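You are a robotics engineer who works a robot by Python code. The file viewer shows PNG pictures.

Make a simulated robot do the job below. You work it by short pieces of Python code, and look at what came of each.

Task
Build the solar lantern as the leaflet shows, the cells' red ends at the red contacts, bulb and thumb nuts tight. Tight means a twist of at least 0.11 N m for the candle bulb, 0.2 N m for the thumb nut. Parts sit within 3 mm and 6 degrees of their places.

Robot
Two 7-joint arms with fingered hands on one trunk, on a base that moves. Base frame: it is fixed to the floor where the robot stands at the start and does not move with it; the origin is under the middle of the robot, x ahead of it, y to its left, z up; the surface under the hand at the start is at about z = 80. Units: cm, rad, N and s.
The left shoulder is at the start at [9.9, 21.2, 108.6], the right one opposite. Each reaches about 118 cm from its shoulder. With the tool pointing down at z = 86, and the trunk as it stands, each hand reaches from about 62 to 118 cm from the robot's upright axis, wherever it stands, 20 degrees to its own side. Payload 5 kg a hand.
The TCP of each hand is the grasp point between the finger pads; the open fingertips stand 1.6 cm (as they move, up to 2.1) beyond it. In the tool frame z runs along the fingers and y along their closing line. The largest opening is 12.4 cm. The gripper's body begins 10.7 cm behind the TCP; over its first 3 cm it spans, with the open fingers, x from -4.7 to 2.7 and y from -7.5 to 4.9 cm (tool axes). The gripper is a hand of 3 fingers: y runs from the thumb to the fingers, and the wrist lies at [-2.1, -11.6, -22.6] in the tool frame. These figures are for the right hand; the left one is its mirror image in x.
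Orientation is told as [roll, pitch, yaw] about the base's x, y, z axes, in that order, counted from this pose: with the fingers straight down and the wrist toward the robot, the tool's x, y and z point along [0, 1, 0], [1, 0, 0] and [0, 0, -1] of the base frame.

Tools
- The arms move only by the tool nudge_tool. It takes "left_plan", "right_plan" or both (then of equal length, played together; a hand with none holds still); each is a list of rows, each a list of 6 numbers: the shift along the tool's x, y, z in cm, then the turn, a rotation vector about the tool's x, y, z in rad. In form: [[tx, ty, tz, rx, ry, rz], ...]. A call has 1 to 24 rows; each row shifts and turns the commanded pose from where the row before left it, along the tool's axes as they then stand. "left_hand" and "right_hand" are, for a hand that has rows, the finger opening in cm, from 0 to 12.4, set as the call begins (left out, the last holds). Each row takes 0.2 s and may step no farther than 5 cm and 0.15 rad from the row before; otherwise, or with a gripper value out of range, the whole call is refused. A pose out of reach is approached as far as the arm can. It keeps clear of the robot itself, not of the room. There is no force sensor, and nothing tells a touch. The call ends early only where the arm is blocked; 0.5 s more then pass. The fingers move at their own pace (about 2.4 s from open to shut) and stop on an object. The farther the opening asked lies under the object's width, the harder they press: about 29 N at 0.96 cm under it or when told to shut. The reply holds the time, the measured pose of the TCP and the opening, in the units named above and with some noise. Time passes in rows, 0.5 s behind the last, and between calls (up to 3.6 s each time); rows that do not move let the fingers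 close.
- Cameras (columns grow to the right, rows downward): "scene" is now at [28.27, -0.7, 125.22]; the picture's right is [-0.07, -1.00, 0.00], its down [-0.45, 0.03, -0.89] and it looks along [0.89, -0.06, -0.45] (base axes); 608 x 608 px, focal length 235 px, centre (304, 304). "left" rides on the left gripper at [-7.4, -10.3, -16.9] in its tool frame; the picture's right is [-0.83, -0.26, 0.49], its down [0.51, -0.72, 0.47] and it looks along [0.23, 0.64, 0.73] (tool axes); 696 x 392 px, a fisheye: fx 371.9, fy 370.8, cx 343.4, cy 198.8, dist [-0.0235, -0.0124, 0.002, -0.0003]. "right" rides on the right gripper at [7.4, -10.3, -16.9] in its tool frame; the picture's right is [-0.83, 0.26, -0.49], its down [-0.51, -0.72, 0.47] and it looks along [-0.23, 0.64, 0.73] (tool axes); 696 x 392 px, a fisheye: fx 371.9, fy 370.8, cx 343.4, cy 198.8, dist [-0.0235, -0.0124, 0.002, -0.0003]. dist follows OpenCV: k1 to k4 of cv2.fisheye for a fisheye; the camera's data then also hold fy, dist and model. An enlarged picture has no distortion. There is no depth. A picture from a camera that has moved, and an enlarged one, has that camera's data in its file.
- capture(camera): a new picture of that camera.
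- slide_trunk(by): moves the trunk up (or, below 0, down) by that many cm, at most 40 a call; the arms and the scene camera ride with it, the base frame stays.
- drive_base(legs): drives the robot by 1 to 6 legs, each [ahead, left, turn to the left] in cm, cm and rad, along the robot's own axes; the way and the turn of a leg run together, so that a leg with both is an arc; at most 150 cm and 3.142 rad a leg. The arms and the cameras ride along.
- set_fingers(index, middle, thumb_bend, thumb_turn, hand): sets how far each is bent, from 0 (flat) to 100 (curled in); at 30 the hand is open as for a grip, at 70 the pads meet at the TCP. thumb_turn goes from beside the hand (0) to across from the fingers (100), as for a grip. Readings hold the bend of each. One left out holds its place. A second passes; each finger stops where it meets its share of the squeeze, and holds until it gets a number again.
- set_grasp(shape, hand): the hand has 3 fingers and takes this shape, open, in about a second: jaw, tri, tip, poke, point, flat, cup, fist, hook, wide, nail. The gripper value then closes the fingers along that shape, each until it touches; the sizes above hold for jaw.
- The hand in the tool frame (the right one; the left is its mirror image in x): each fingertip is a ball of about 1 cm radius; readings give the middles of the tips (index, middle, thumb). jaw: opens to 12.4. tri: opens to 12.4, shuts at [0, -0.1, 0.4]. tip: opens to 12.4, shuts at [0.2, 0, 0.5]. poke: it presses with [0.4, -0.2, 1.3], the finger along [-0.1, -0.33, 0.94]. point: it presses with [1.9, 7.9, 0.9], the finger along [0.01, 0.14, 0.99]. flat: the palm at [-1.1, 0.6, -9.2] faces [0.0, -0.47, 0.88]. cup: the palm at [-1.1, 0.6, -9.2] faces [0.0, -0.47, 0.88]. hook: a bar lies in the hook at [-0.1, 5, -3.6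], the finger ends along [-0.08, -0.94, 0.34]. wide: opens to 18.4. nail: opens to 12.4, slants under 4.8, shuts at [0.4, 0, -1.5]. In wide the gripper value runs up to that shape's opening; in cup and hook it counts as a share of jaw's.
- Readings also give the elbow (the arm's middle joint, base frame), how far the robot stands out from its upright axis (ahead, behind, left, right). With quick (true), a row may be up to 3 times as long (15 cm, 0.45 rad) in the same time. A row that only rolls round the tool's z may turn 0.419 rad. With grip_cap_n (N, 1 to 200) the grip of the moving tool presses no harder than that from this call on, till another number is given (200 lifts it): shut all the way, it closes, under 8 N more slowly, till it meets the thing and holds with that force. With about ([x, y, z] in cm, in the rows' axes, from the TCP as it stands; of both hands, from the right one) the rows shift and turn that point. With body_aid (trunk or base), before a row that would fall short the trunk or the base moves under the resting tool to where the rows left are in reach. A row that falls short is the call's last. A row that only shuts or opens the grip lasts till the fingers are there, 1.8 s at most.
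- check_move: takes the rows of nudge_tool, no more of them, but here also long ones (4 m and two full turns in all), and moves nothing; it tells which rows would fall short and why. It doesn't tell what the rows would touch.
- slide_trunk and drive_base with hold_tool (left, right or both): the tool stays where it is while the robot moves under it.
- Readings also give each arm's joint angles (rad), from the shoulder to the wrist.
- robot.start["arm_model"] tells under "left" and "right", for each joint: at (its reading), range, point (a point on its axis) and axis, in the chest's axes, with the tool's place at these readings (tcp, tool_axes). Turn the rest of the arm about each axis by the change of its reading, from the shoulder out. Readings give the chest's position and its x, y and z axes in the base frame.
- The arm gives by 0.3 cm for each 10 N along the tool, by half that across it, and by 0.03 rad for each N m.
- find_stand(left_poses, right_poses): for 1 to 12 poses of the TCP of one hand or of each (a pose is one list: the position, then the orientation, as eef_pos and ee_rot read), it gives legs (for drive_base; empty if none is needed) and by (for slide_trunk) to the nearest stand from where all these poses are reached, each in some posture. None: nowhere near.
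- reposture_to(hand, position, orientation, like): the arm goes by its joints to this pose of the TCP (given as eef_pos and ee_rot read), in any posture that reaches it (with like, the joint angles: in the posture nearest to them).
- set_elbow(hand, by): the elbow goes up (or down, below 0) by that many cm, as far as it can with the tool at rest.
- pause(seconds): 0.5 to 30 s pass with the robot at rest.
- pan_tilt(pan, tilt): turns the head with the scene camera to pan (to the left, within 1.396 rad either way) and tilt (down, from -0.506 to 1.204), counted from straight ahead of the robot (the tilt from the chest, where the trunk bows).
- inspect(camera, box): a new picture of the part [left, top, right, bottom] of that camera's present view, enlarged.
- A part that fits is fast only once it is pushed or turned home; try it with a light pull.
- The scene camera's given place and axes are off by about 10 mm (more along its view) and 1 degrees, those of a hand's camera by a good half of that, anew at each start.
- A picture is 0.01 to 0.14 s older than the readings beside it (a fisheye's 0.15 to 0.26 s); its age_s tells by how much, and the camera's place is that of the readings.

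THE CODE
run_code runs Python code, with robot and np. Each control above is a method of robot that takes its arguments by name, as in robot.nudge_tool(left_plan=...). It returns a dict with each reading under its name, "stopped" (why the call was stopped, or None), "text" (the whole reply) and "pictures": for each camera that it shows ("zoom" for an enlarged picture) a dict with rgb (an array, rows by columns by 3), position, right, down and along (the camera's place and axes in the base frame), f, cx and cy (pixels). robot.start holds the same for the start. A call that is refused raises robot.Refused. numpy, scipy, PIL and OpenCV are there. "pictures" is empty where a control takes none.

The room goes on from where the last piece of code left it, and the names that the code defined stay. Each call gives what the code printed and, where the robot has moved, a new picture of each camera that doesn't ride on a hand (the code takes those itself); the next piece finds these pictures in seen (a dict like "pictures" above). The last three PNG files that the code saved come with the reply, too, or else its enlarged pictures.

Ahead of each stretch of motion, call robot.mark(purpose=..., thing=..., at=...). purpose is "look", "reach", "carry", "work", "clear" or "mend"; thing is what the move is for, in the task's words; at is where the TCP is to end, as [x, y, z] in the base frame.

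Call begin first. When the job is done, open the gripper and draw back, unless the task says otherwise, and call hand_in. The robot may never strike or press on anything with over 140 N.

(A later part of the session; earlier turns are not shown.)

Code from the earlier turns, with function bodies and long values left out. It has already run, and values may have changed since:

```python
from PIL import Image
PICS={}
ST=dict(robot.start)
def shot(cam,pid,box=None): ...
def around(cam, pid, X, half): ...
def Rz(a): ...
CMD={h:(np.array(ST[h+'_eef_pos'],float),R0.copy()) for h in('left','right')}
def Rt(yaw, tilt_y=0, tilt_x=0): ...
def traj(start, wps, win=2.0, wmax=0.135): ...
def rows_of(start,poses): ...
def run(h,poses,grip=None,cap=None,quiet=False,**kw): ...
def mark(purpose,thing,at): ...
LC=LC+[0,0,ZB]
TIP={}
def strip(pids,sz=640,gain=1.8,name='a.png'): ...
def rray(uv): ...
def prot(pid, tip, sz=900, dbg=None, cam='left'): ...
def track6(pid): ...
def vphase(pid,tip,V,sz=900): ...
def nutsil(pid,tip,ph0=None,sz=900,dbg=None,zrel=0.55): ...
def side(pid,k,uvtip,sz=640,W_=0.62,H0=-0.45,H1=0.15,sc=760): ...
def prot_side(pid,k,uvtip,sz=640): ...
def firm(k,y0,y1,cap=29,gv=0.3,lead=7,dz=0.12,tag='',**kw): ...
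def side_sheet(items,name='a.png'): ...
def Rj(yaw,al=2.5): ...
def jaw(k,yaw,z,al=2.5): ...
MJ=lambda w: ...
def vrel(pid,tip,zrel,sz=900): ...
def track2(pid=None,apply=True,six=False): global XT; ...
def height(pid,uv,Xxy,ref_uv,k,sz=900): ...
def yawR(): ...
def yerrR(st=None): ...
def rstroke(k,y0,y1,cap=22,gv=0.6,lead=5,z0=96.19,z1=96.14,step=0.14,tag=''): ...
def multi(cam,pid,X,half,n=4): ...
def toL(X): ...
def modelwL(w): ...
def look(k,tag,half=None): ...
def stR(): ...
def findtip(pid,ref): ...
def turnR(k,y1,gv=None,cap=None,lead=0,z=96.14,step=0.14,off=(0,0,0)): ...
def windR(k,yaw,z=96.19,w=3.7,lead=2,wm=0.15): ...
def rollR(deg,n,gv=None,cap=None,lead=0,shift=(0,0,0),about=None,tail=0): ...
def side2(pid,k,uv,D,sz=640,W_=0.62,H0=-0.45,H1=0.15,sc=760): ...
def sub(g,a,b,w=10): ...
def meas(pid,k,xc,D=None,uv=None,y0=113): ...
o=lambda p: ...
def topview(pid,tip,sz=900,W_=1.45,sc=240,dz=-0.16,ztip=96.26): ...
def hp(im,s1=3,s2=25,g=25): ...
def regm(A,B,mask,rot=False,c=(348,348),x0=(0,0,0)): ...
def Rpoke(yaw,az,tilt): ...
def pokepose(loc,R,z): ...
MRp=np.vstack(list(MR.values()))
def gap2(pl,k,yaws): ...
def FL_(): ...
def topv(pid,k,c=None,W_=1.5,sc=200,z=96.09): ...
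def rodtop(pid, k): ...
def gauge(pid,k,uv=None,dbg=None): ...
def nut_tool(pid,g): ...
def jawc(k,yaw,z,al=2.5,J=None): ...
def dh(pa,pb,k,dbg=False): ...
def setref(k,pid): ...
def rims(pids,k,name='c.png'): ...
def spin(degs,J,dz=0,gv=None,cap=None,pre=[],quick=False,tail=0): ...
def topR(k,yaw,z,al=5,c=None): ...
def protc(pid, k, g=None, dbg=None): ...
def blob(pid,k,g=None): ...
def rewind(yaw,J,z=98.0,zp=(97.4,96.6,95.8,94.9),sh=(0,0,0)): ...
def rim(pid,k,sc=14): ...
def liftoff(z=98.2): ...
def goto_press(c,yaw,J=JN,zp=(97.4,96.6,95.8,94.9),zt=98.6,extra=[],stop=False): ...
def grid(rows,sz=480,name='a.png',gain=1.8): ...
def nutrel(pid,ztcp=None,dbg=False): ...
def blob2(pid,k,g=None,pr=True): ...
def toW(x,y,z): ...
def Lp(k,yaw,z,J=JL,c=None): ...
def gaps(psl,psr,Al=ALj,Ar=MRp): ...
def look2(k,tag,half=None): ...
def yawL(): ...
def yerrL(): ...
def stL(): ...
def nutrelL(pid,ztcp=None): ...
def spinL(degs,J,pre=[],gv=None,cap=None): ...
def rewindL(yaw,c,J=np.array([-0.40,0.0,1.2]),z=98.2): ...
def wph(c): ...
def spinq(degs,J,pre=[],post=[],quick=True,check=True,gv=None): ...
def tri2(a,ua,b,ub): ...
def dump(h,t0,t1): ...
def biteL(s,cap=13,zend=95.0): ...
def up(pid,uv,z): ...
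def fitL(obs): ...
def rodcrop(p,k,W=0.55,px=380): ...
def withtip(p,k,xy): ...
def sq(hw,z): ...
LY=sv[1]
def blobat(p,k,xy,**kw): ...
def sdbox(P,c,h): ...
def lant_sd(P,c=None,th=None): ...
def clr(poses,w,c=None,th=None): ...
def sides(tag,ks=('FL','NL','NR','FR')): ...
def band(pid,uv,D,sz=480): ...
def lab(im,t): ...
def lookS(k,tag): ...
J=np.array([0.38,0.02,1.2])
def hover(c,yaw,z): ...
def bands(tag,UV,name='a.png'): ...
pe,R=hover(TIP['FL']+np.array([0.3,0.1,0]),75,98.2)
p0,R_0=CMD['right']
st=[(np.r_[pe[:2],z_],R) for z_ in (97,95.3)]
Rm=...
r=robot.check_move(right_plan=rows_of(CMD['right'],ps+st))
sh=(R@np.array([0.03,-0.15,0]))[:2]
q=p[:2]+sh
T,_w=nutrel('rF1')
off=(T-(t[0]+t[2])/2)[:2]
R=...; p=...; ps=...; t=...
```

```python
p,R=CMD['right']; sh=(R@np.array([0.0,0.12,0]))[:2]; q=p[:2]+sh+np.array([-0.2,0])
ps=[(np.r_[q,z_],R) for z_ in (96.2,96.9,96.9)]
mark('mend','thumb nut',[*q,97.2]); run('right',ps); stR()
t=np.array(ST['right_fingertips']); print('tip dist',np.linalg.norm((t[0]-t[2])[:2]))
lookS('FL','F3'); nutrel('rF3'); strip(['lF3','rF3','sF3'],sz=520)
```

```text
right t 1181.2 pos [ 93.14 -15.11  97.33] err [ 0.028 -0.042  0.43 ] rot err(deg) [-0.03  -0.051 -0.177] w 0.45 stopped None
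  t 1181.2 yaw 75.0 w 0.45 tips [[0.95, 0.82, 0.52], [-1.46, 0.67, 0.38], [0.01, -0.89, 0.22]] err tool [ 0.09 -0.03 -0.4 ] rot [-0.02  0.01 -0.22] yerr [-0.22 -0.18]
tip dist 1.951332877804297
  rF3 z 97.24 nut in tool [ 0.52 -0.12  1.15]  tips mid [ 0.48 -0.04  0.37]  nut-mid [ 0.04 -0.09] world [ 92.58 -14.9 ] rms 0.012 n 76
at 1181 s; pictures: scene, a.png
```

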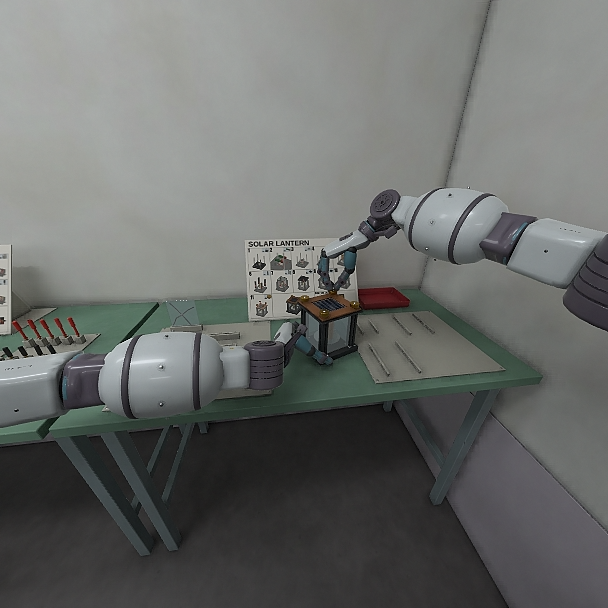

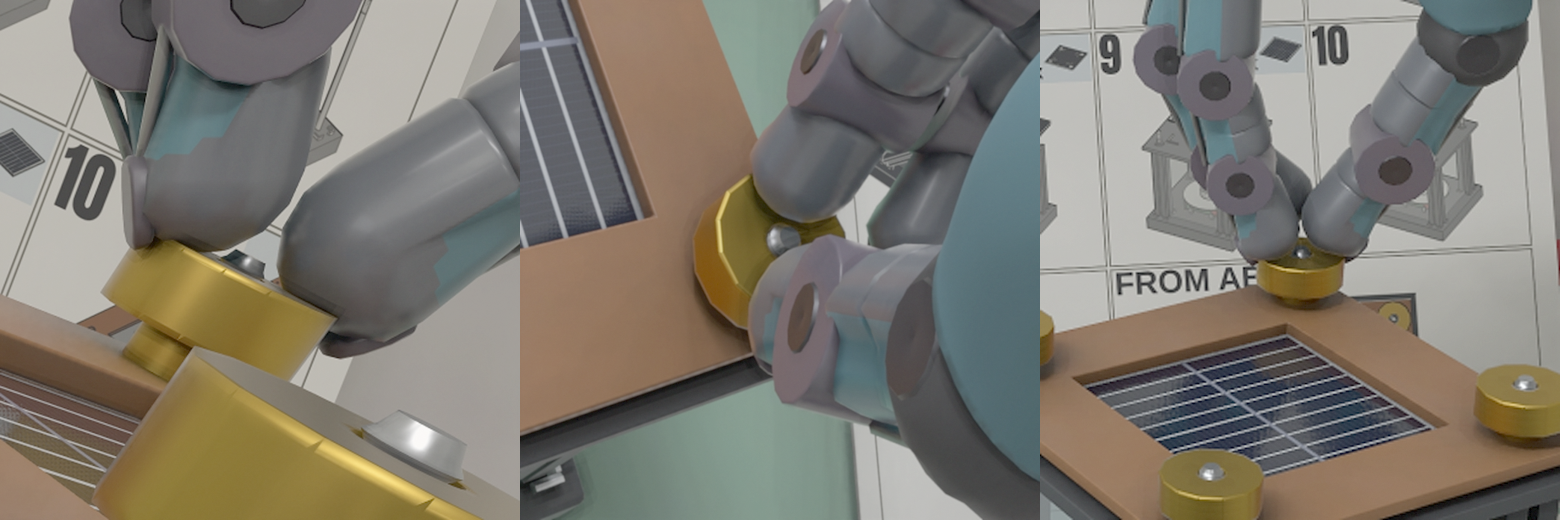

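```python
spin([8.4,8.4],J,dz=-0.15,pre=[(0.07,0,-0.55),(0.07,-0.02,-0.55),(0.06,-0.02,-0.5)])
t=np.array(ST['right_fingertips']); print('tip dist',np.linalg.norm((t[0]-t[2])[:2]))
lookS('FL','F4'); nutrel('rF4'); grid([['lF3','rF3','sF3'],['lF4','rF4','sF4']],sz=640)
```

```text
took 1.5 rows 5 stopped None z 97.2 cmd 95.15
  t 1182.7 yaw 58.2 w 0.29 tips [[0.95, 0.82, 0.52], [-1.48, 0.46, 0.25], [-0.52, -1.02, 0.18]] err tool [ 0.48  0.27 -2.1 ] rot [ 0.02 -0.01  0.57] yerr [0.57 0.42]
tip dist 2.3551008470976353
  rF4 z 97.23 nut in tool [ 0.23 -0.2   1.13]  tips mid [ 0.21 -0.1   0.35]  nut-mid [ 0.01 -0.1 ] world [ 92.52 -14.91] rms 0.011 n 98
at 1183 s; pictures: scene, a.png
```

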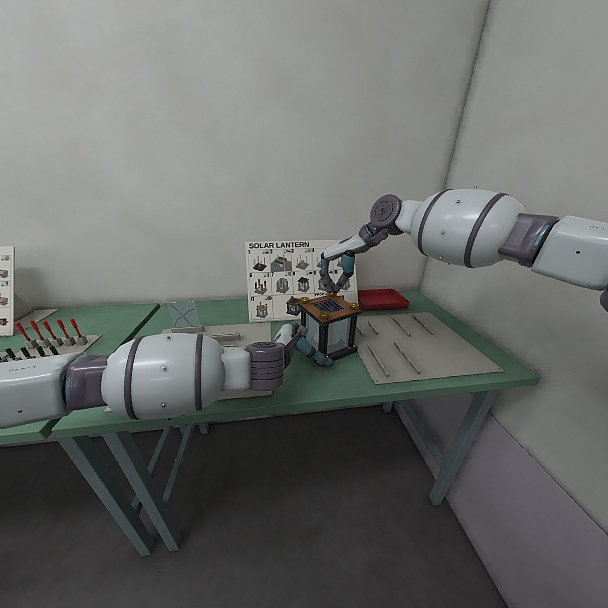

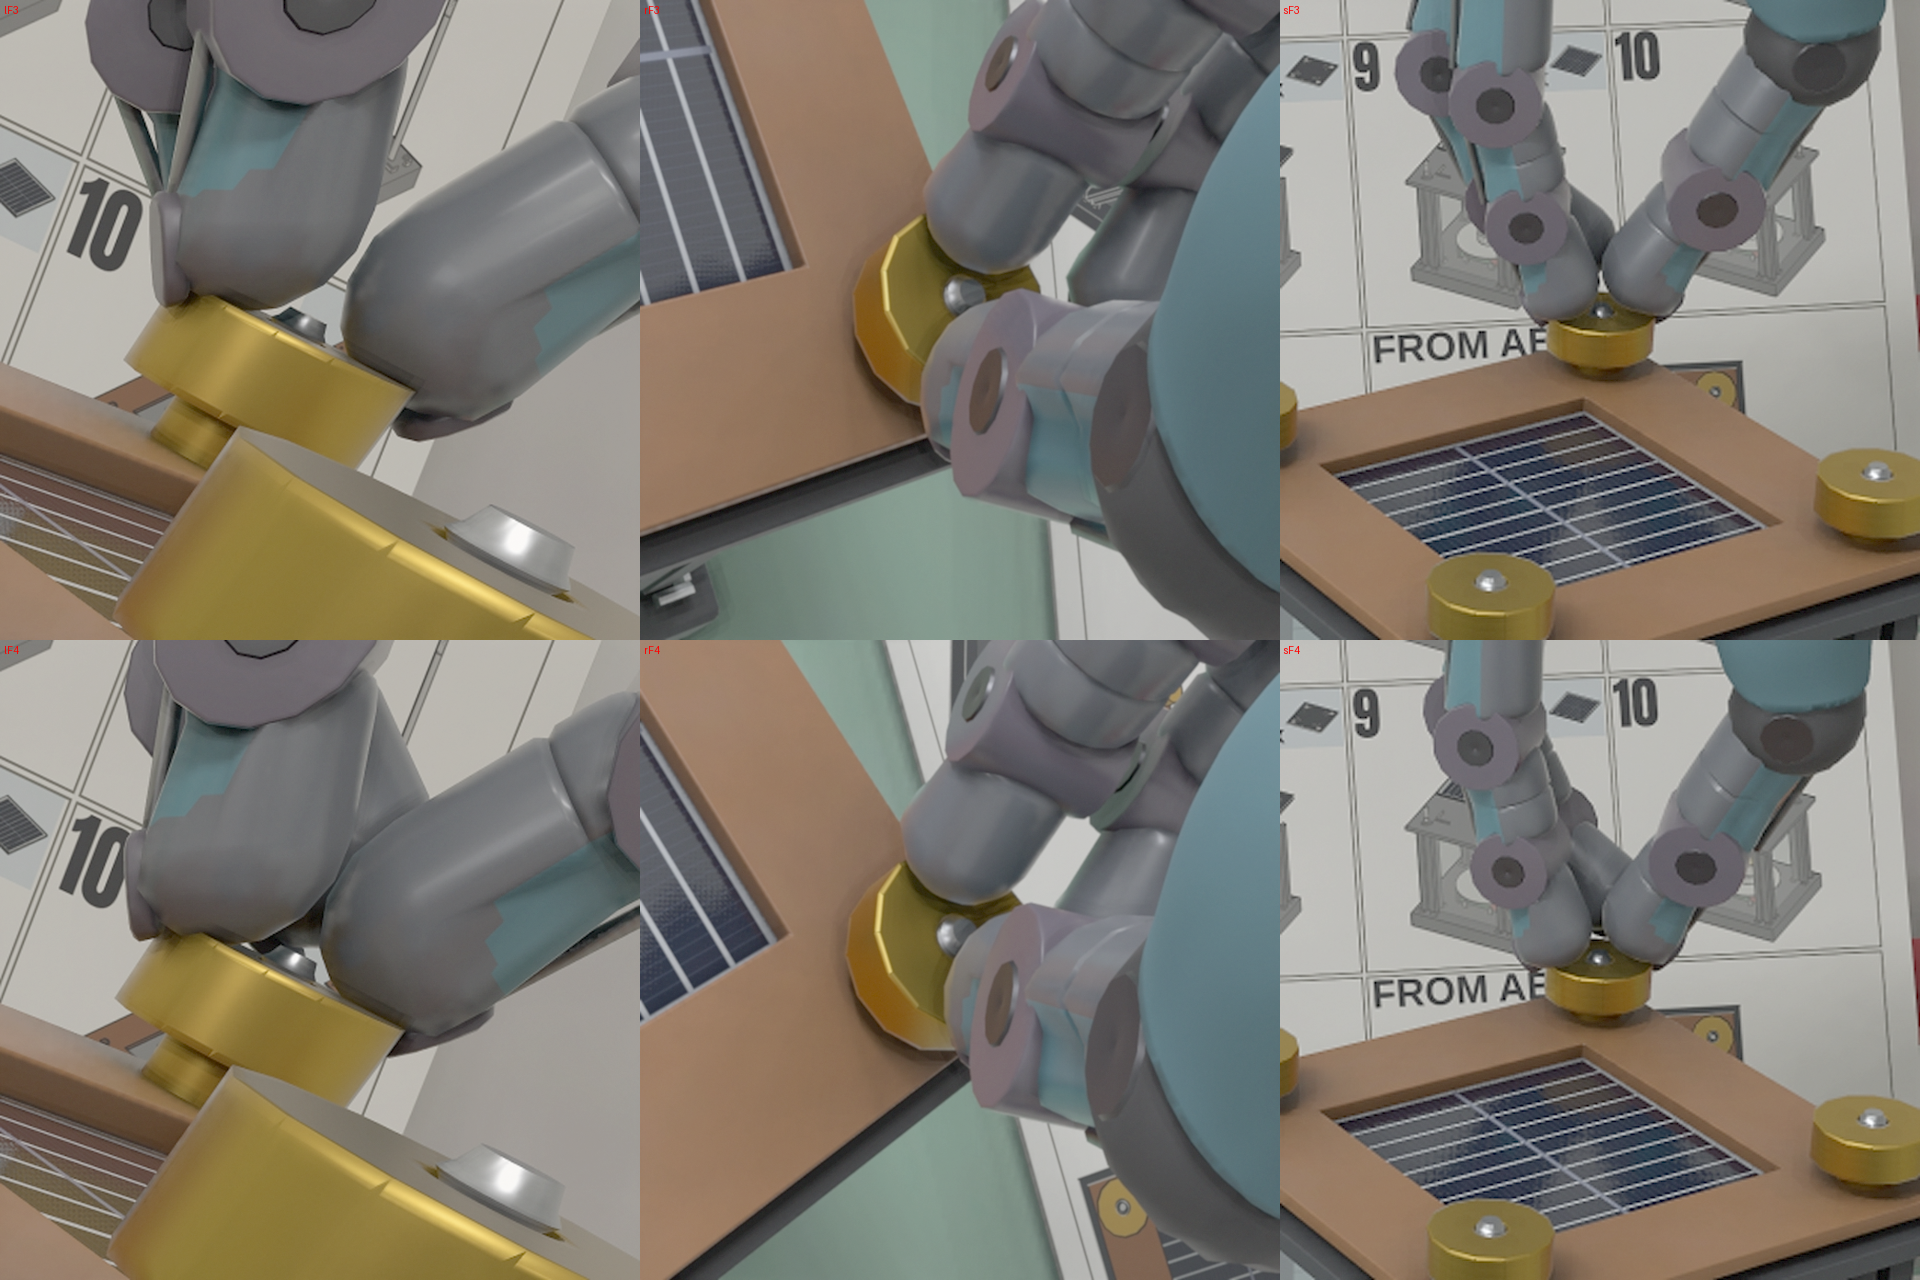

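```python
p,R=CMD['right']
sh=R@np.array([0.2,0.1,0]); CM0=CMD['right']
Jv=np.array([0.25,-0.15,1.2])
c=p+R@Jv+np.r_[sh[:2],0]; Rm=Rz(np.radians(-8.4))@R
mark('work','thumb nut',[*p[:2],97.1]); run('right',[(c-Rm@Jv,Rm)],quiet=True); stR()
t=np.array(ST['right_fingertips']); print('tip dist',np.linalg.norm((t[0]-t[2])[:2]))
lookS('FL','F5'); nutrel('rF5'); grid([['lF4','rF4','sF4'],['lF5','rF5','sF5']],sz=640)
```

```text
t 1183.3 yaw 49.8 w 0.23 tips [[0.95, 0.75, 0.5], [-1.62, 0.33, 0.18], [-0.67, -0.98, 0.05]] err tool [ 0.25  0.15 -1.97] rot [ 0.15 -0.38  0.47] yerr [0.47 0.49]
tip dist 2.3700843866833097
  rF5 z 97.20 nut in tool [ 0.26 -0.26  1.09]  tips mid [ 0.14 -0.12  0.28]  nut-mid [ 0.12 -0.14] world [ 92.68 -14.84] rms 0.011 n 83
at 1183 s; pictures: scene, a.png
```

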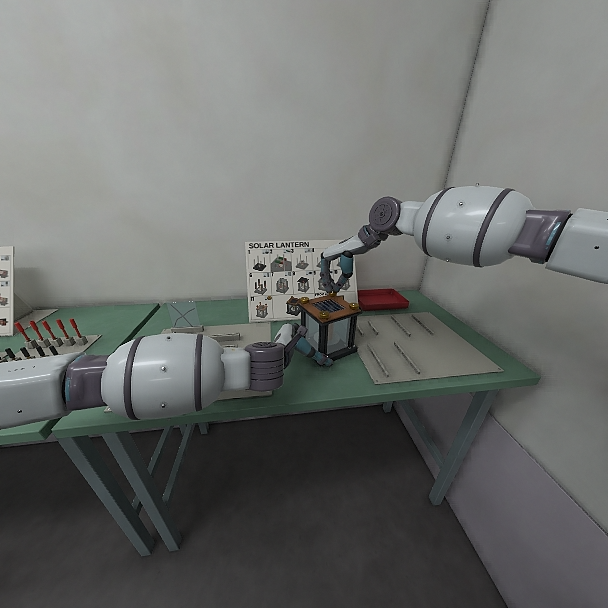

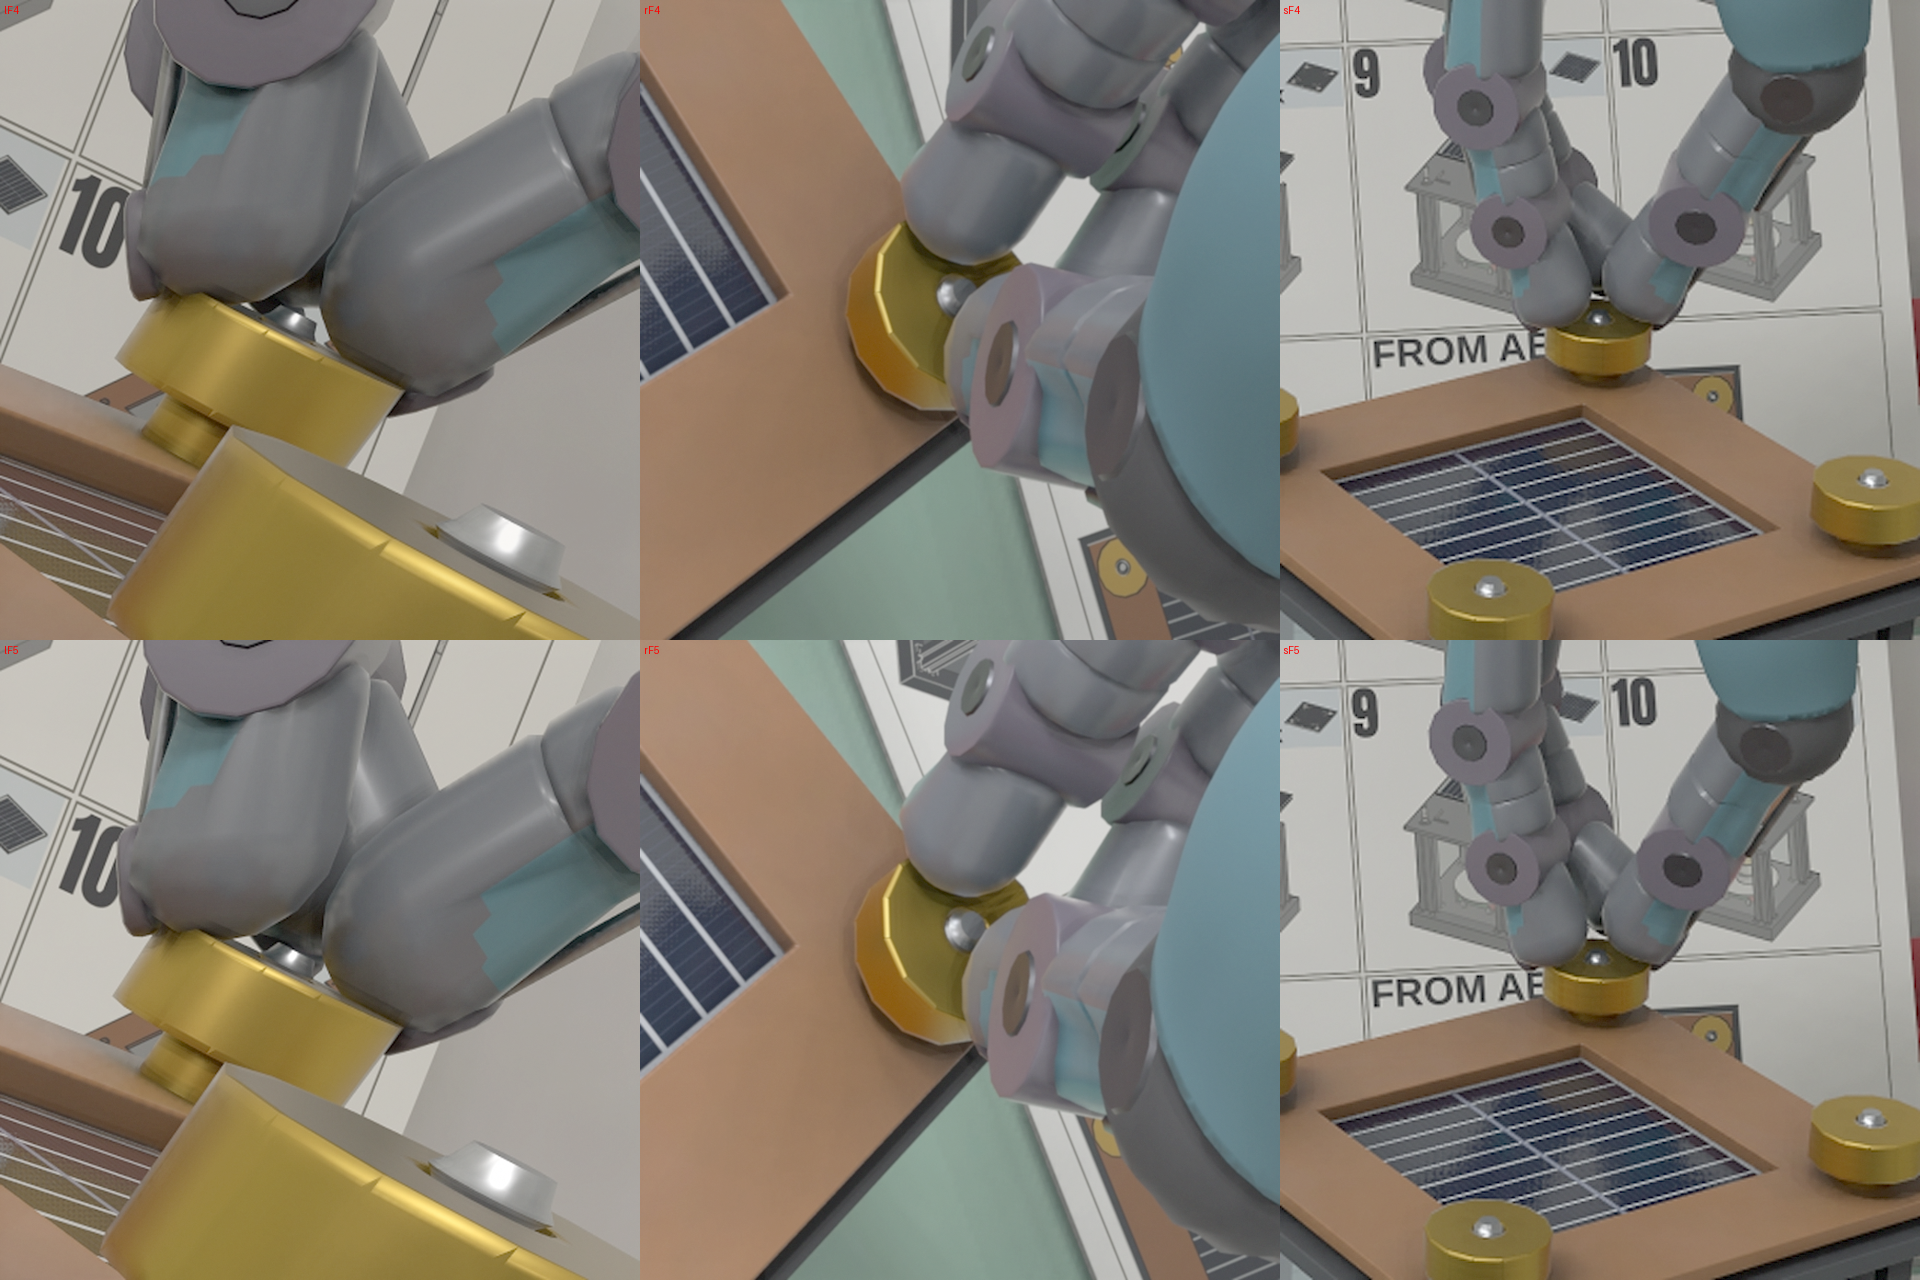

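```python
pL0,RL0=CMD['left']
def lpose(c,dth):
    Rr=Rz(np.radians(dth)); d=np.r_[pL0[:2]-LC[:2],0]; q=Rr@d; return np.array([c[0]+q[0],c[1]+q[1],pL0[2]]),Rr@RL0
def path(cE,dE,n):
    out=[];meta=[]
    for i in range(1,n+1):
        s=i/n
        ft=np.clip(s/0.45,0,1); ft=ft*ft*(3-2*ft)
        u=np.clip((s-0.08)/0.92,0,1); fr=0.5*u+0.5*(u*u*(3-2*u))
        c=np.array([LC[0]+(cE[0]-LC[0])*(s*s*(3-2*s)),LC[1]+(cE[1]-LC[1])*ft]); out.append(lpose(c,dE*fr)); meta.append((c,dE*fr))
    return out,meta
ps,meta=path((81.8,-9.5),76,18)
r=robot.check_move(left_plan=rows_of(CMD['left'],ps)); print(r['text'])
M=modelwL(13.1); X0=np.vstack(list(M.values()))
for (p,R),(c,d) in list(zip(ps,meta))[::2]:
    X=p+X0@R.T; low=X[X[:,2]<83.2]
    th=LY+np.radians(d); cs=np.array([c+Rz(th)[:2,:2]@np.array(v) for v in ((6.8,6.8),(6.8,-6.8),(-6.8,6.8),(-6.8,-6.8))])
    print(c.round(1),round(d,1),'hand low y',low[:,1].min().round(1),low[:,1].max().round(1),'zmin',X[:,2].min().round(2),'corners y',cs[:,1].min().round(1),cs[:,1].max().round(1))
```

```text
every row is in reach
left fingertips at the last pose, as now bent (base frame): [[76.7, -3.0, 83.4], [75.4, -3.1, 81.3], [78.9, -17.8, 81.4]]
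[ 85.8 -12.5] 0.0 hand low y -12.8 -0.4 zmin 80.34 corners y -21.6 -3.4
[ 85.5 -11.7] 4.5 hand low y -12.7 0.6 zmin 80.34 corners y -21.0 -2.4
[ 85.  -10.5] 12.7 hand low y -12.7 1.9 zmin 80.34 corners y -20.1 -1.0
[84.5 -9.7] 22.7 hand low y -13.3 2.6 zmin 80.34 corners y -19.3 -0.1
[83.8 -9.5] 33.9 hand low y -14.7 2.1 zmin 80.34 corners y -18.8 -0.2
[83.1 -9.5] 45.3 hand low y -16.1 1.2 zmin 80.34 corners y -18.1 -0.9
[82.6 -9.5] 56.2 hand low y -17.2 0.2 zmin 80.34 corners y -17.1 -1.9
[82.1 -9.5] 65.8 hand low y -18.1 -0.8 zmin 80.34 corners y -16.5 -2.5
[81.8 -9.5] 73.3 hand low y -18.9 -1.6 zmin 80.34 corners y -17.3 -1.7
at 1183 s; pictures: scene
```

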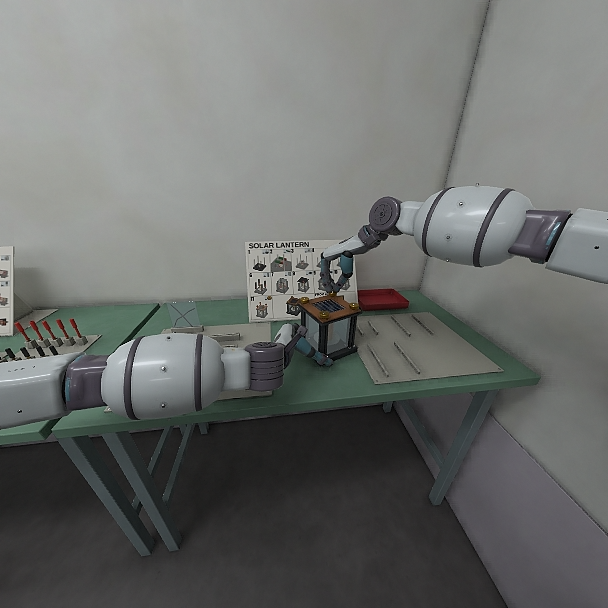

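```python
y0=yerrR(); p0,R_0=CMD['right']
ps=[(np.r_[p0[:2],z_],R_0) for z_ in (96.0,97.1,98.3,99.6)]
mark('clear','thumb nut',ps[-1][0]); run('right',ps,grip=1.0,quiet=True); stR()
print('spring-back',(y0-yerrR()).round(2),'-> Nm',((y0-yerrR())/1.72).round(2))
sides('X'); bands('X',dict(FL=(328,281),NL=(352,58),NR=(322,280),FR=(320,282)))
def path(cE,dE,n):
    out=[];meta=[]
    sm=lambda s:(lambda u:u*u*(3-2*u))(np.clip(s,0,1))
    for i in range(1,n+1):
        s=i/n; u=np.clip((s-0.08)/0.92,0,1); fr=0.5*u+0.5*sm(u)
        c=np.array([LC[0]+(cE[0]-LC[0])*sm(s),LC[1]+1.9*sm(s/0.3)+(cE[1]-LC[1]-1.9)*sm((s-0.35)/0.65)])
        p,R=lpose(c,dE*fr); p[2]+=0.12*sm(s/0.15); out.append((p,R)); meta.append((c,dE*fr))
    return out,meta
psl,meta=path((81.7,-9.5),77,18)
for (p,R),(c,d) in list(zip(psl,meta))[::2]:
    X=p+X0@R.T; low=X[X[:,2]<83.2]
    th=LY+np.radians(d); cs=np.array([c+Rz(th)[:2,:2]@np.array(v) for v in ((6.8,6.8),(6.8,-6.8),(-6.8,6.8),(-6.8,-6.8))])
    print(c.round(1),round(d,1),'hand low y',low[:,1].min().round(1),low[:,1].max().round(1),'corners y',cs[:,1].min().round(1),cs[:,1].max().round(1))
psr=traj(CMD['right'],[((90,-21,105),Rj(45,3),3.0),((72,-42,112),Rt(15),3.8)],win=2.5); print(len(psr))
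print(robot.check_move(right_plan=rows_of(CMD['right'],psr))['text'][:200])
print(robot.check_move(left_plan=rows_of(CMD['left'],psl))['text'][:200])
print(gaps([CMD['left']]*3+psl,psr))
```

```text
t 1184.6 yaw 49.8 w 1.03 tips [[0.93, 1.52, 0.53], [-1.44, 1.37, 0.49], [0.01, -1.66, 0.39]] err tool [-0.09 -0.09  0.12] rot [-0.38  0.21 -0.05] yerr [-0.05 -0.08]
spring-back [0.52 0.57] -> Nm [0.3  0.33]
[ 85.8 -12.5] 0.0 hand low y -12.8 -0.4 corners y -21.6 -3.4
[ 85.5 -11.5] 4.6 hand low y -12.5 0.5 corners y -20.9 -2.2
[ 85.  -10.8] 12.8 hand low y -13.0 1.4 corners y -20.3 -1.2
[ 84.4 -10.7] 23.0 hand low y -14.4 1.3 corners y -20.3 -1.1
[ 83.8 -10.6] 34.3 hand low y -15.8 0.8 corners y -19.8 -1.3
[ 83.1 -10.3] 45.9 hand low y -16.9 0.3 corners y -18.9 -1.7
[ 82.5 -10. ] 57.0 hand low y -17.7 -0.3 corners y -17.6 -2.4
[82.  -9.7] 66.7 hand low y -18.4 -1.2 corners y -16.8 -2.6
[81.7 -9.5] 74.3 hand low y -19.0 -1.8 corners y -17.4 -1.6
13
every row is in reach
right fingertips at the last pose, as now bent (base frame): [[73.2, -40.7, 111.6], [73.7, -43.0, 111.7], [70.4, -42.3, 111.8]]
every row is in reach
left fingertips at the last pose, as now bent (base frame): [[76.4, -3.0, 83.6], [75.1, -3.1, 81.5], [79.0, -17.8, 81.6]]
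[15.5, 16.7, 18.9, 21.2, 23.7, 25.0, 25.7, 26.3, 26.8, 27.3, 27.6, 27.4, 26.4, 24.9, 23.4, 22.1, 21.0, 19.9, 19.0, 18.3, 17.8]
at 1185 s; pictures: scene, a.png
```

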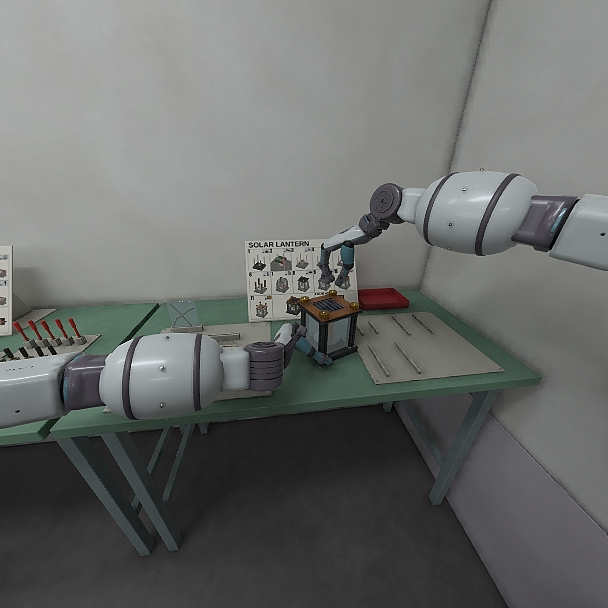

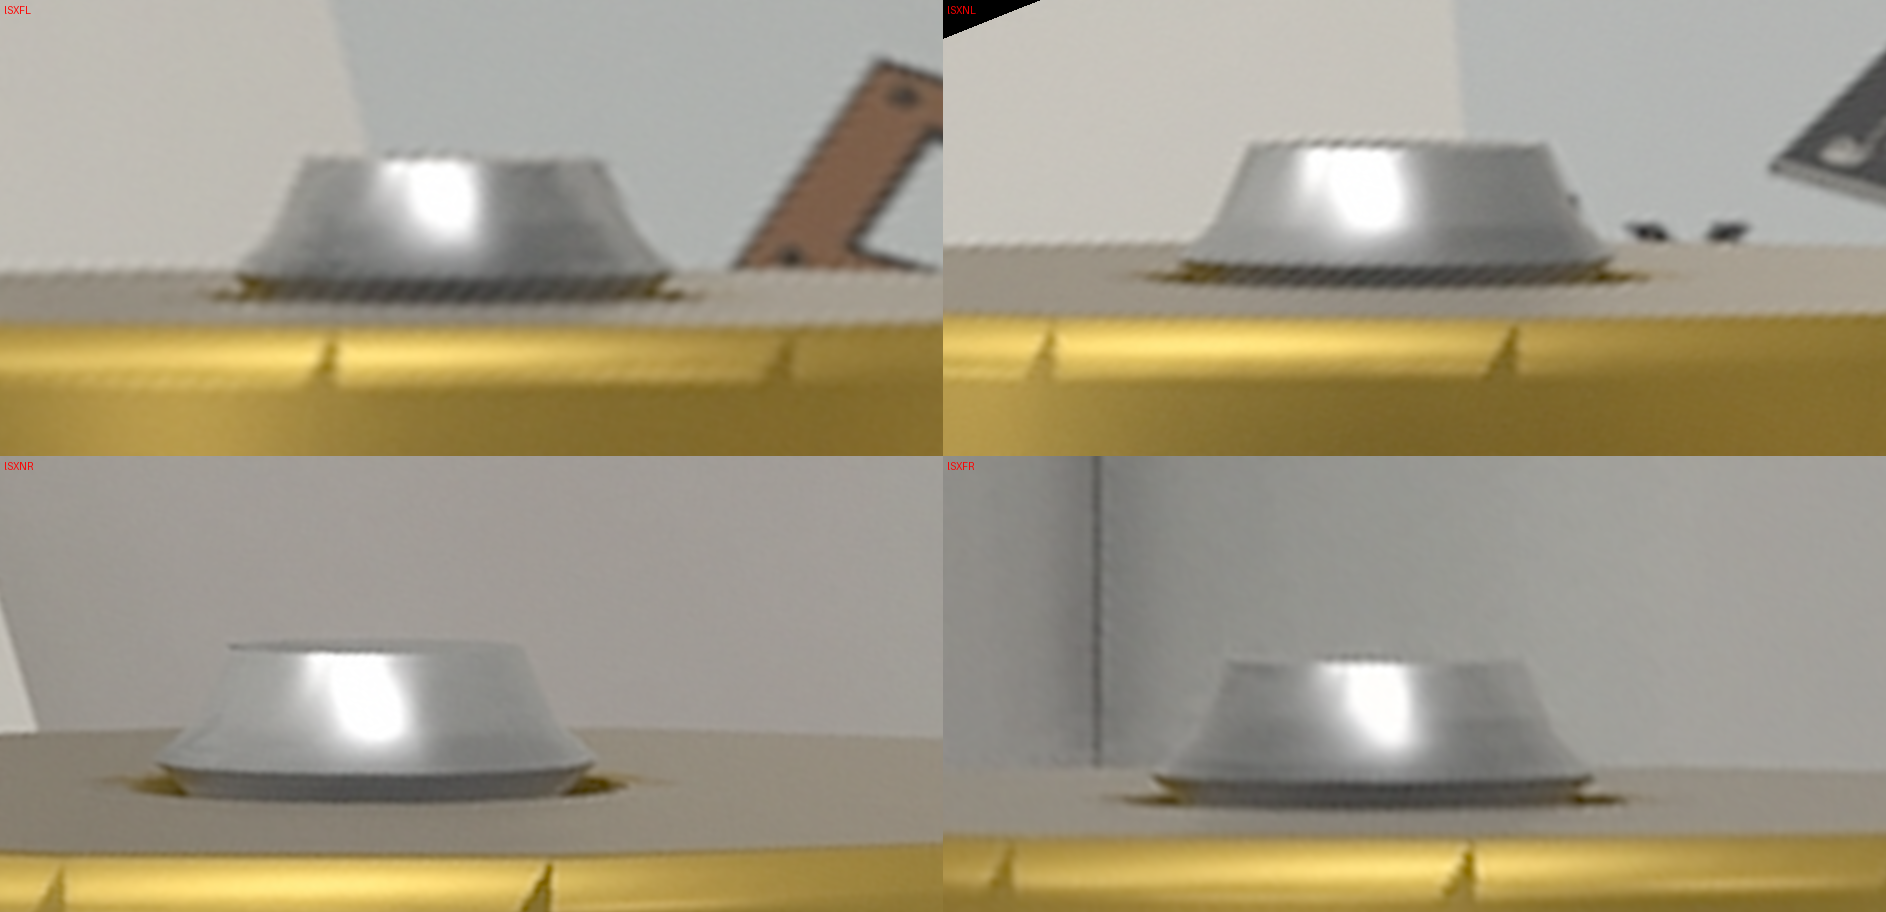

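```python
mark('clear','thumb nut',psr[-1][0]); run('right',psr,grip=12.4)
mark('mend','lantern',psl[-1][0]); run('left',psl)
print(ST['left_fingertips'],ST['left_elbow'],ST['chest position'])
around('scene','sB',np.array([82,-10,88]),60); shot('left','lB'); shot('right','rB')
a=np.array(Image.fromarray(PICS['sB']['rgb']).resize((784,784),Image.BICUBIC))
b=np.vstack([(255*(PICS[p]['rgb']/255.)**(1/1.5)).astype(np.uint8) for p in('lB','rB')])
Image.fromarray(np.hstack([a,b])).save('a.png')
```

```text
right t 1187.5 pos [ 72.11 -41.94 112.08] err [0.11 0.06 0.08] rot err(deg) [-0.251  0.051  0.012] w 11.63 stopped None
left t 1191.8 pos [ 77.3  -10.45  82.33] err [-0.163 -0.103  0.16 ] rot err(deg) [0.232 0.035 0.12 ] w 11.75 stopped None
[[-0.94, 7.08, 0.45], [1.65, 7.19, 0.51], [0.02, -7.27, 0.11]] [34.93, 2.73, 71.69] [8.38, 0.09, 109.62]
at 1192 s; pictures: scene, a.png
```

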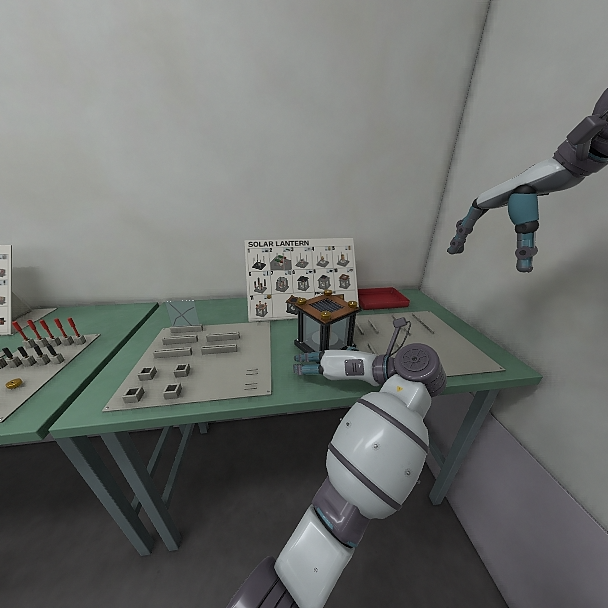

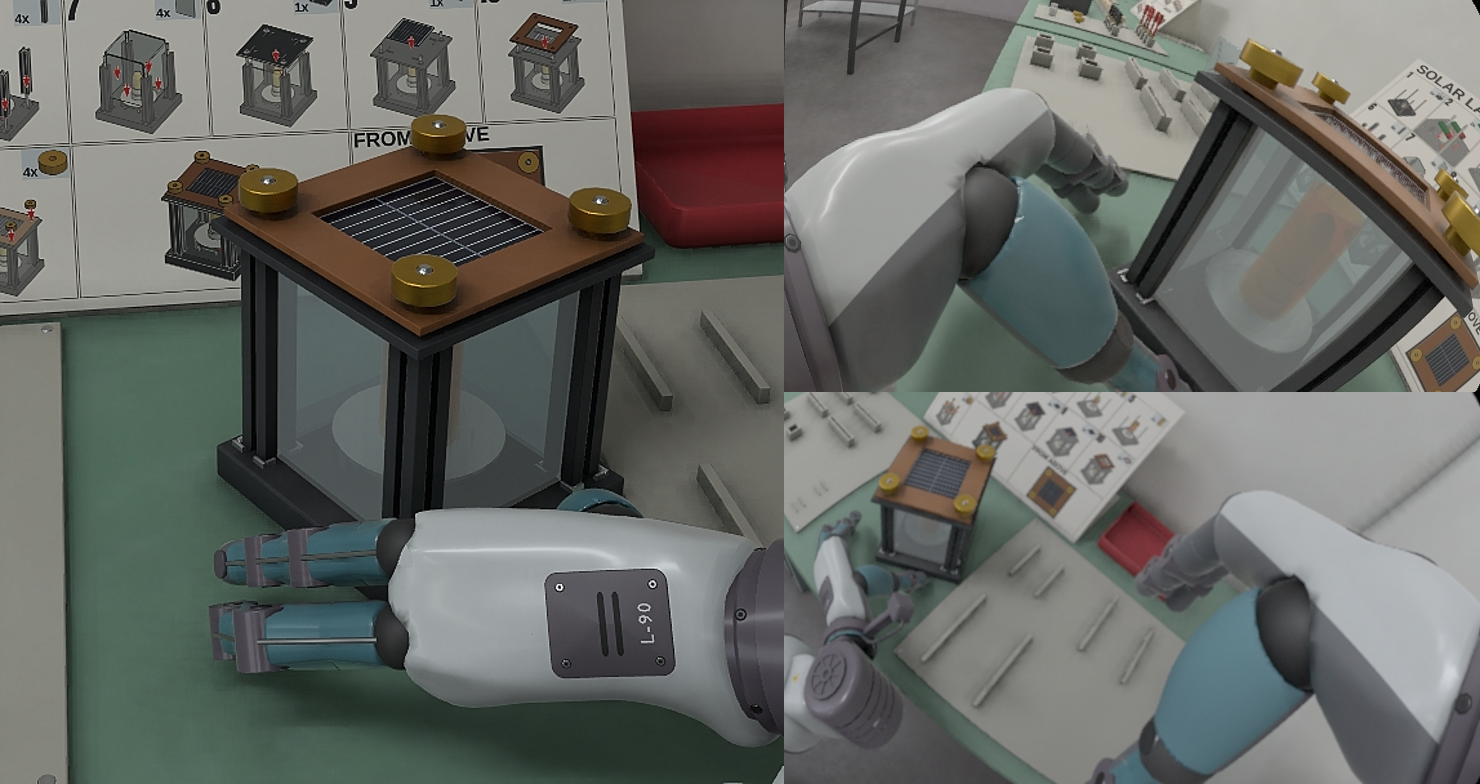

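```python
s=PICS['sB']['rgb'].shape[1]/784
obs=[(k,up('sB',np.array(uv)*s,96.26)) for k,uv in dict(NL=(269,178),FL=(439,122),FR=(601,197),NR=(425,267)).items()]
print(obs); fitL(obs)
s=PICS['sA']['rgb'].shape[1]/784
obs0=[(k,up('sA',np.array(uv)*s,96.26)) for k,uv in dict(NL=(234,246),FL=(420,204),FR=(563,285),NR=(364,340)).items()]
fitL(obs0)
around('right','rC',np.array([85,-12,88]),90); around('right','rD',np.array([82,-19,81]),40)
strip(['rC','rD'],sz=900,gain=1.6)
```

```text
[('NL', array([86.515, -5.049, 96.26 ])), ('FL', array([ 92.134, -13.328,  96.26 ])), ('FR', array([ 83.893, -18.915,  96.26 ])), ('NR', array([ 78.242, -10.595,  96.26 ]))]
centre [ 85.2  -11.97] yaw -55.9 res [0.03 0.02 0.04 0.04]
centre [ 85.7  -12.54] yaw -64.0 res [0.05 0.09 0.02 0.03]
at 1195 s; pictures: a.png
```

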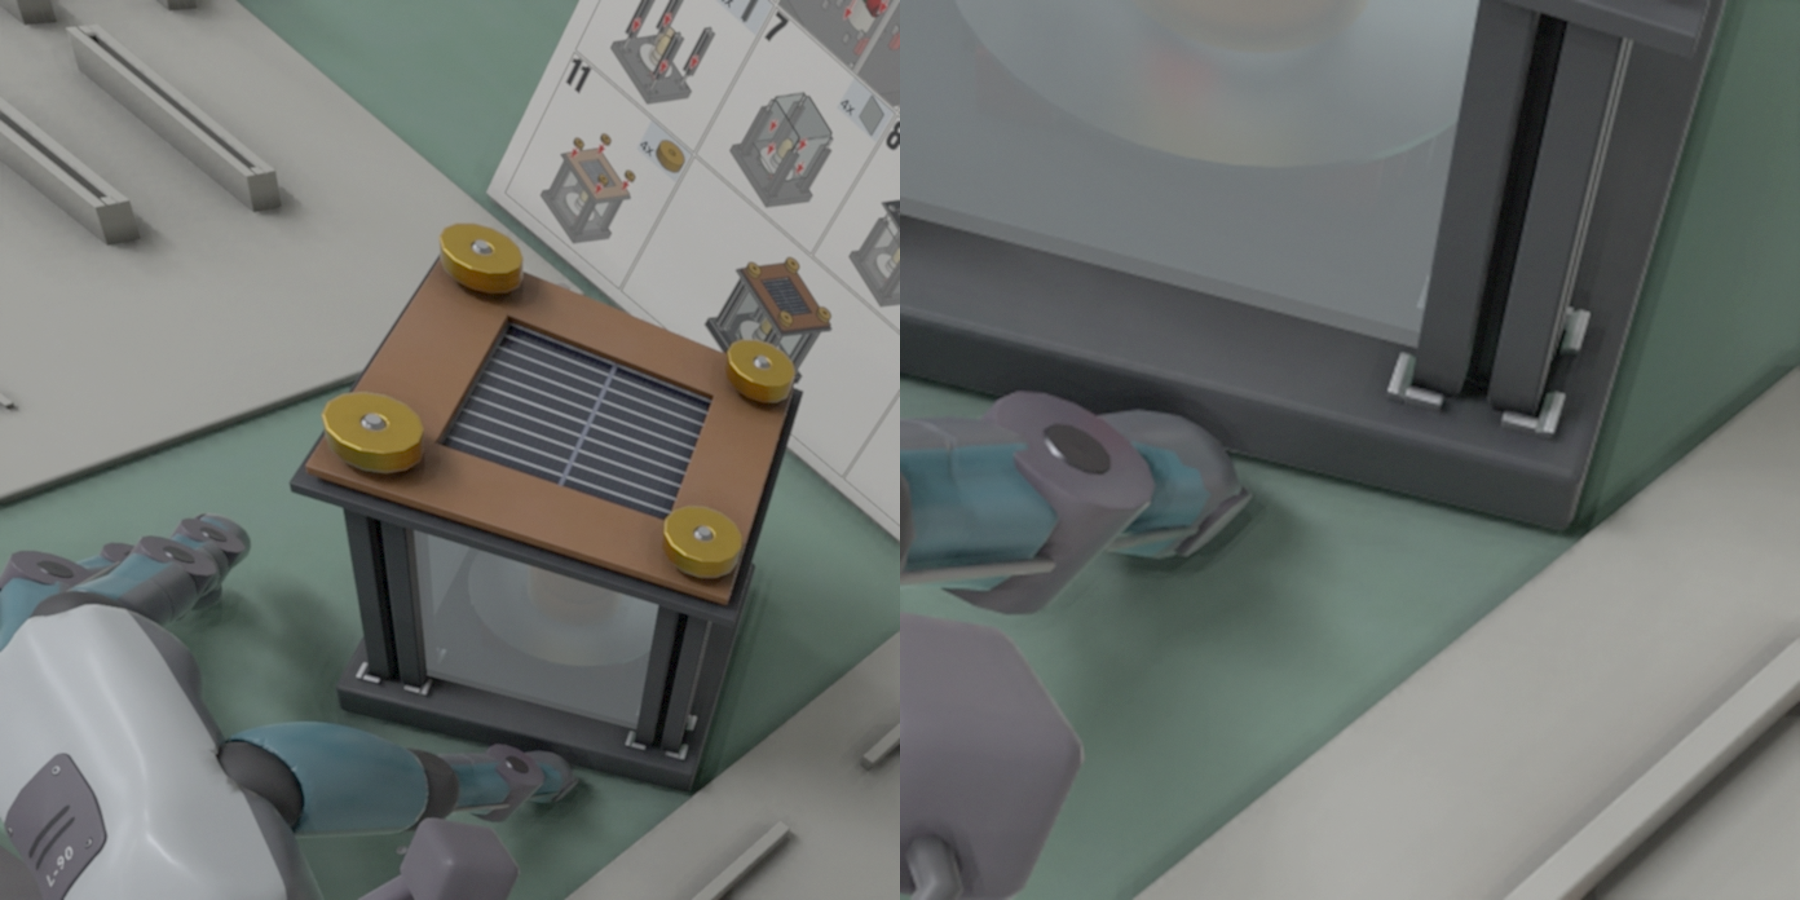

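```python
around('scene','sC',np.array([82,-10,88]),60)
d=np.abs(PICS['sC']['rgb'].astype(float)-PICS['sB']['rgb']); print('diff',d.mean())
LC=np.array([85.28,-12.06,82.]); LY=np.radians(-55.8)
TIP={k:toW(x,y,96.26) for k,(x,y) in dict(NL=(-5,5),NR=(-5,-5),FL=(5,5),FR=(5,-5)).items()}
print(ST['right_fingertips'],ST['right_width'])
shot('scene','sFull'); print('table edge',up('sFull',(304,404),80.25),up('sFull',(500,380),80.25))
# left retreat
pL,RL=CMD['left']
psl=traj(CMD['left'],[(pL-RL[:,2]*5+np.array([0,0,1.]),None,1.8),((69,0,97),Rz(np.radians(-35))@RL,3.2),((66,20,102),Rz(np.radians(-70))@RL,3.8)],win=2.5); print(len(psl))
print(robot.check_move(left_plan=rows_of(CMD['left'],psl))['text'][:300])
clr([CMD['left']]+psl,11.8)
```

```text
diff 2.6991853863688826
[[0.94, 6.86, 0.51], [-1.58, 7.2, 0.45], [0.04, -7.27, 0.23]] 11.63
table edge [64.481 -4.231 80.25 ] [ 68.86  -55.243  80.25 ]
17
left hand would fall short: row 13, 14, 15, 16, 17 (row 13: joint 4 at its end (1 is at the shoulder); short by 0.8 cm and 0.017 rad; another posture of the arm reaches the last pose; with body_aid the robot looks for a place from which the rows are in reach)
left fingertips at the last pose, as now
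[ 77.5 -10.3  82.2] [('base', (0.2, 'ttip')), ('table', (0.2, 'mtip')), ('body', (1.2, 'ttip'))]
[ 77.2 -10.4  82.4] [('base', (0.4, 'ttip')), ('table', (0.4, 'mtip')), ('body', (1.3, 'ttip'))]
[ 76.5 -10.6  83.1] [('base', (1.1, 'ttip')), ('table', (1.1, 'mtip')), ('body', (2.0, 'ttip'))]
[ 75.4 -10.9  84.2] [('table', (2.2, 'mtip')), ('base', (2.5, 'ttip')), ('body', (3.1, 'ttip'))]
[ 74.2 -11.   85.5] [('table', (3.5, 'mtip')), ('base', (4.0, 'ttip')), ('body', (4.2, 'ttip'))]
[ 73.2 -10.2  87.1] [('body', (4.9, 'ttip')), ('table', (5.1, 'mtip')), ('base', (5.5, 'ttip'))]
[72.3 -8.4 89. ] [('body', (5.2, 'ttip')), ('ltray', (6.4, 'mtip')), ('roof', (6.6, 'ttip'))]
[71.5 -6.3 91. ] [('body', (5.4, 'ttip')), ('roof', (5.4, 'ttip')), ('nut', (6.5, 'ttip'))]
[70.6 -4.2 93. ] [('roof', (5.4, 'ttip')), ('nut', (6.4, 'ttip')), ('body', (6.5, 'ttip'))]
[69.8 -2.  95. ] [('roof', (6.9, 'ttip')), ('nut', (7.7, 'ttip')), ('body', (8.2, 'ttip'))]
[69.1  0.5 96.7] [('roof', (9.3, 'ttip')), ('nut', (10.0, 'ttip')), ('body', (10.7, 'ttip'))]
[68.5  3.6 97.9] [('roof', (12.3, 'ttip')), ('nut', (12.8, 'ttip')), ('ltray', (13.5, 'mtip'))]
[67.9  7.  98.8] [('ltray', (14.4, 'mtip')), ('roof', (15.8, 'ttip')), ('nut', (16.2, 'ttip'))]
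[67.4 10.5 99.6] [('ltray', (15.3, 'mtip')), ('table', (17.6, 'mtip')), ('roof', (19.5, 'ttip'))]
[ 66.9  13.9 100.5] [('ltray', (16.2, 'ttip')), ('table', (18.5, 'mtip')), ('roof', (23.4, 'ttip'))]
[ 66.4  17.2 101.3] [('ltray', (17.0, 'mtip')), ('table', (19.3, 'mtip')), ('roof', (27.1, 'ttip'))]
[ 66.1  19.3 101.8] [('ltray', (17.5, 'mtip')), ('table', (19.8, 'mtip')), ('roof', (29.2, 'itip'))]
[ 66.  20. 102.] [('ltray', (17.7, 'mtip')), ('table', (20.0, 'mtip')), ('roof', (29.7, 'itip'))]
at 1197 s; pictures: scene, 3747_zoom.png
```

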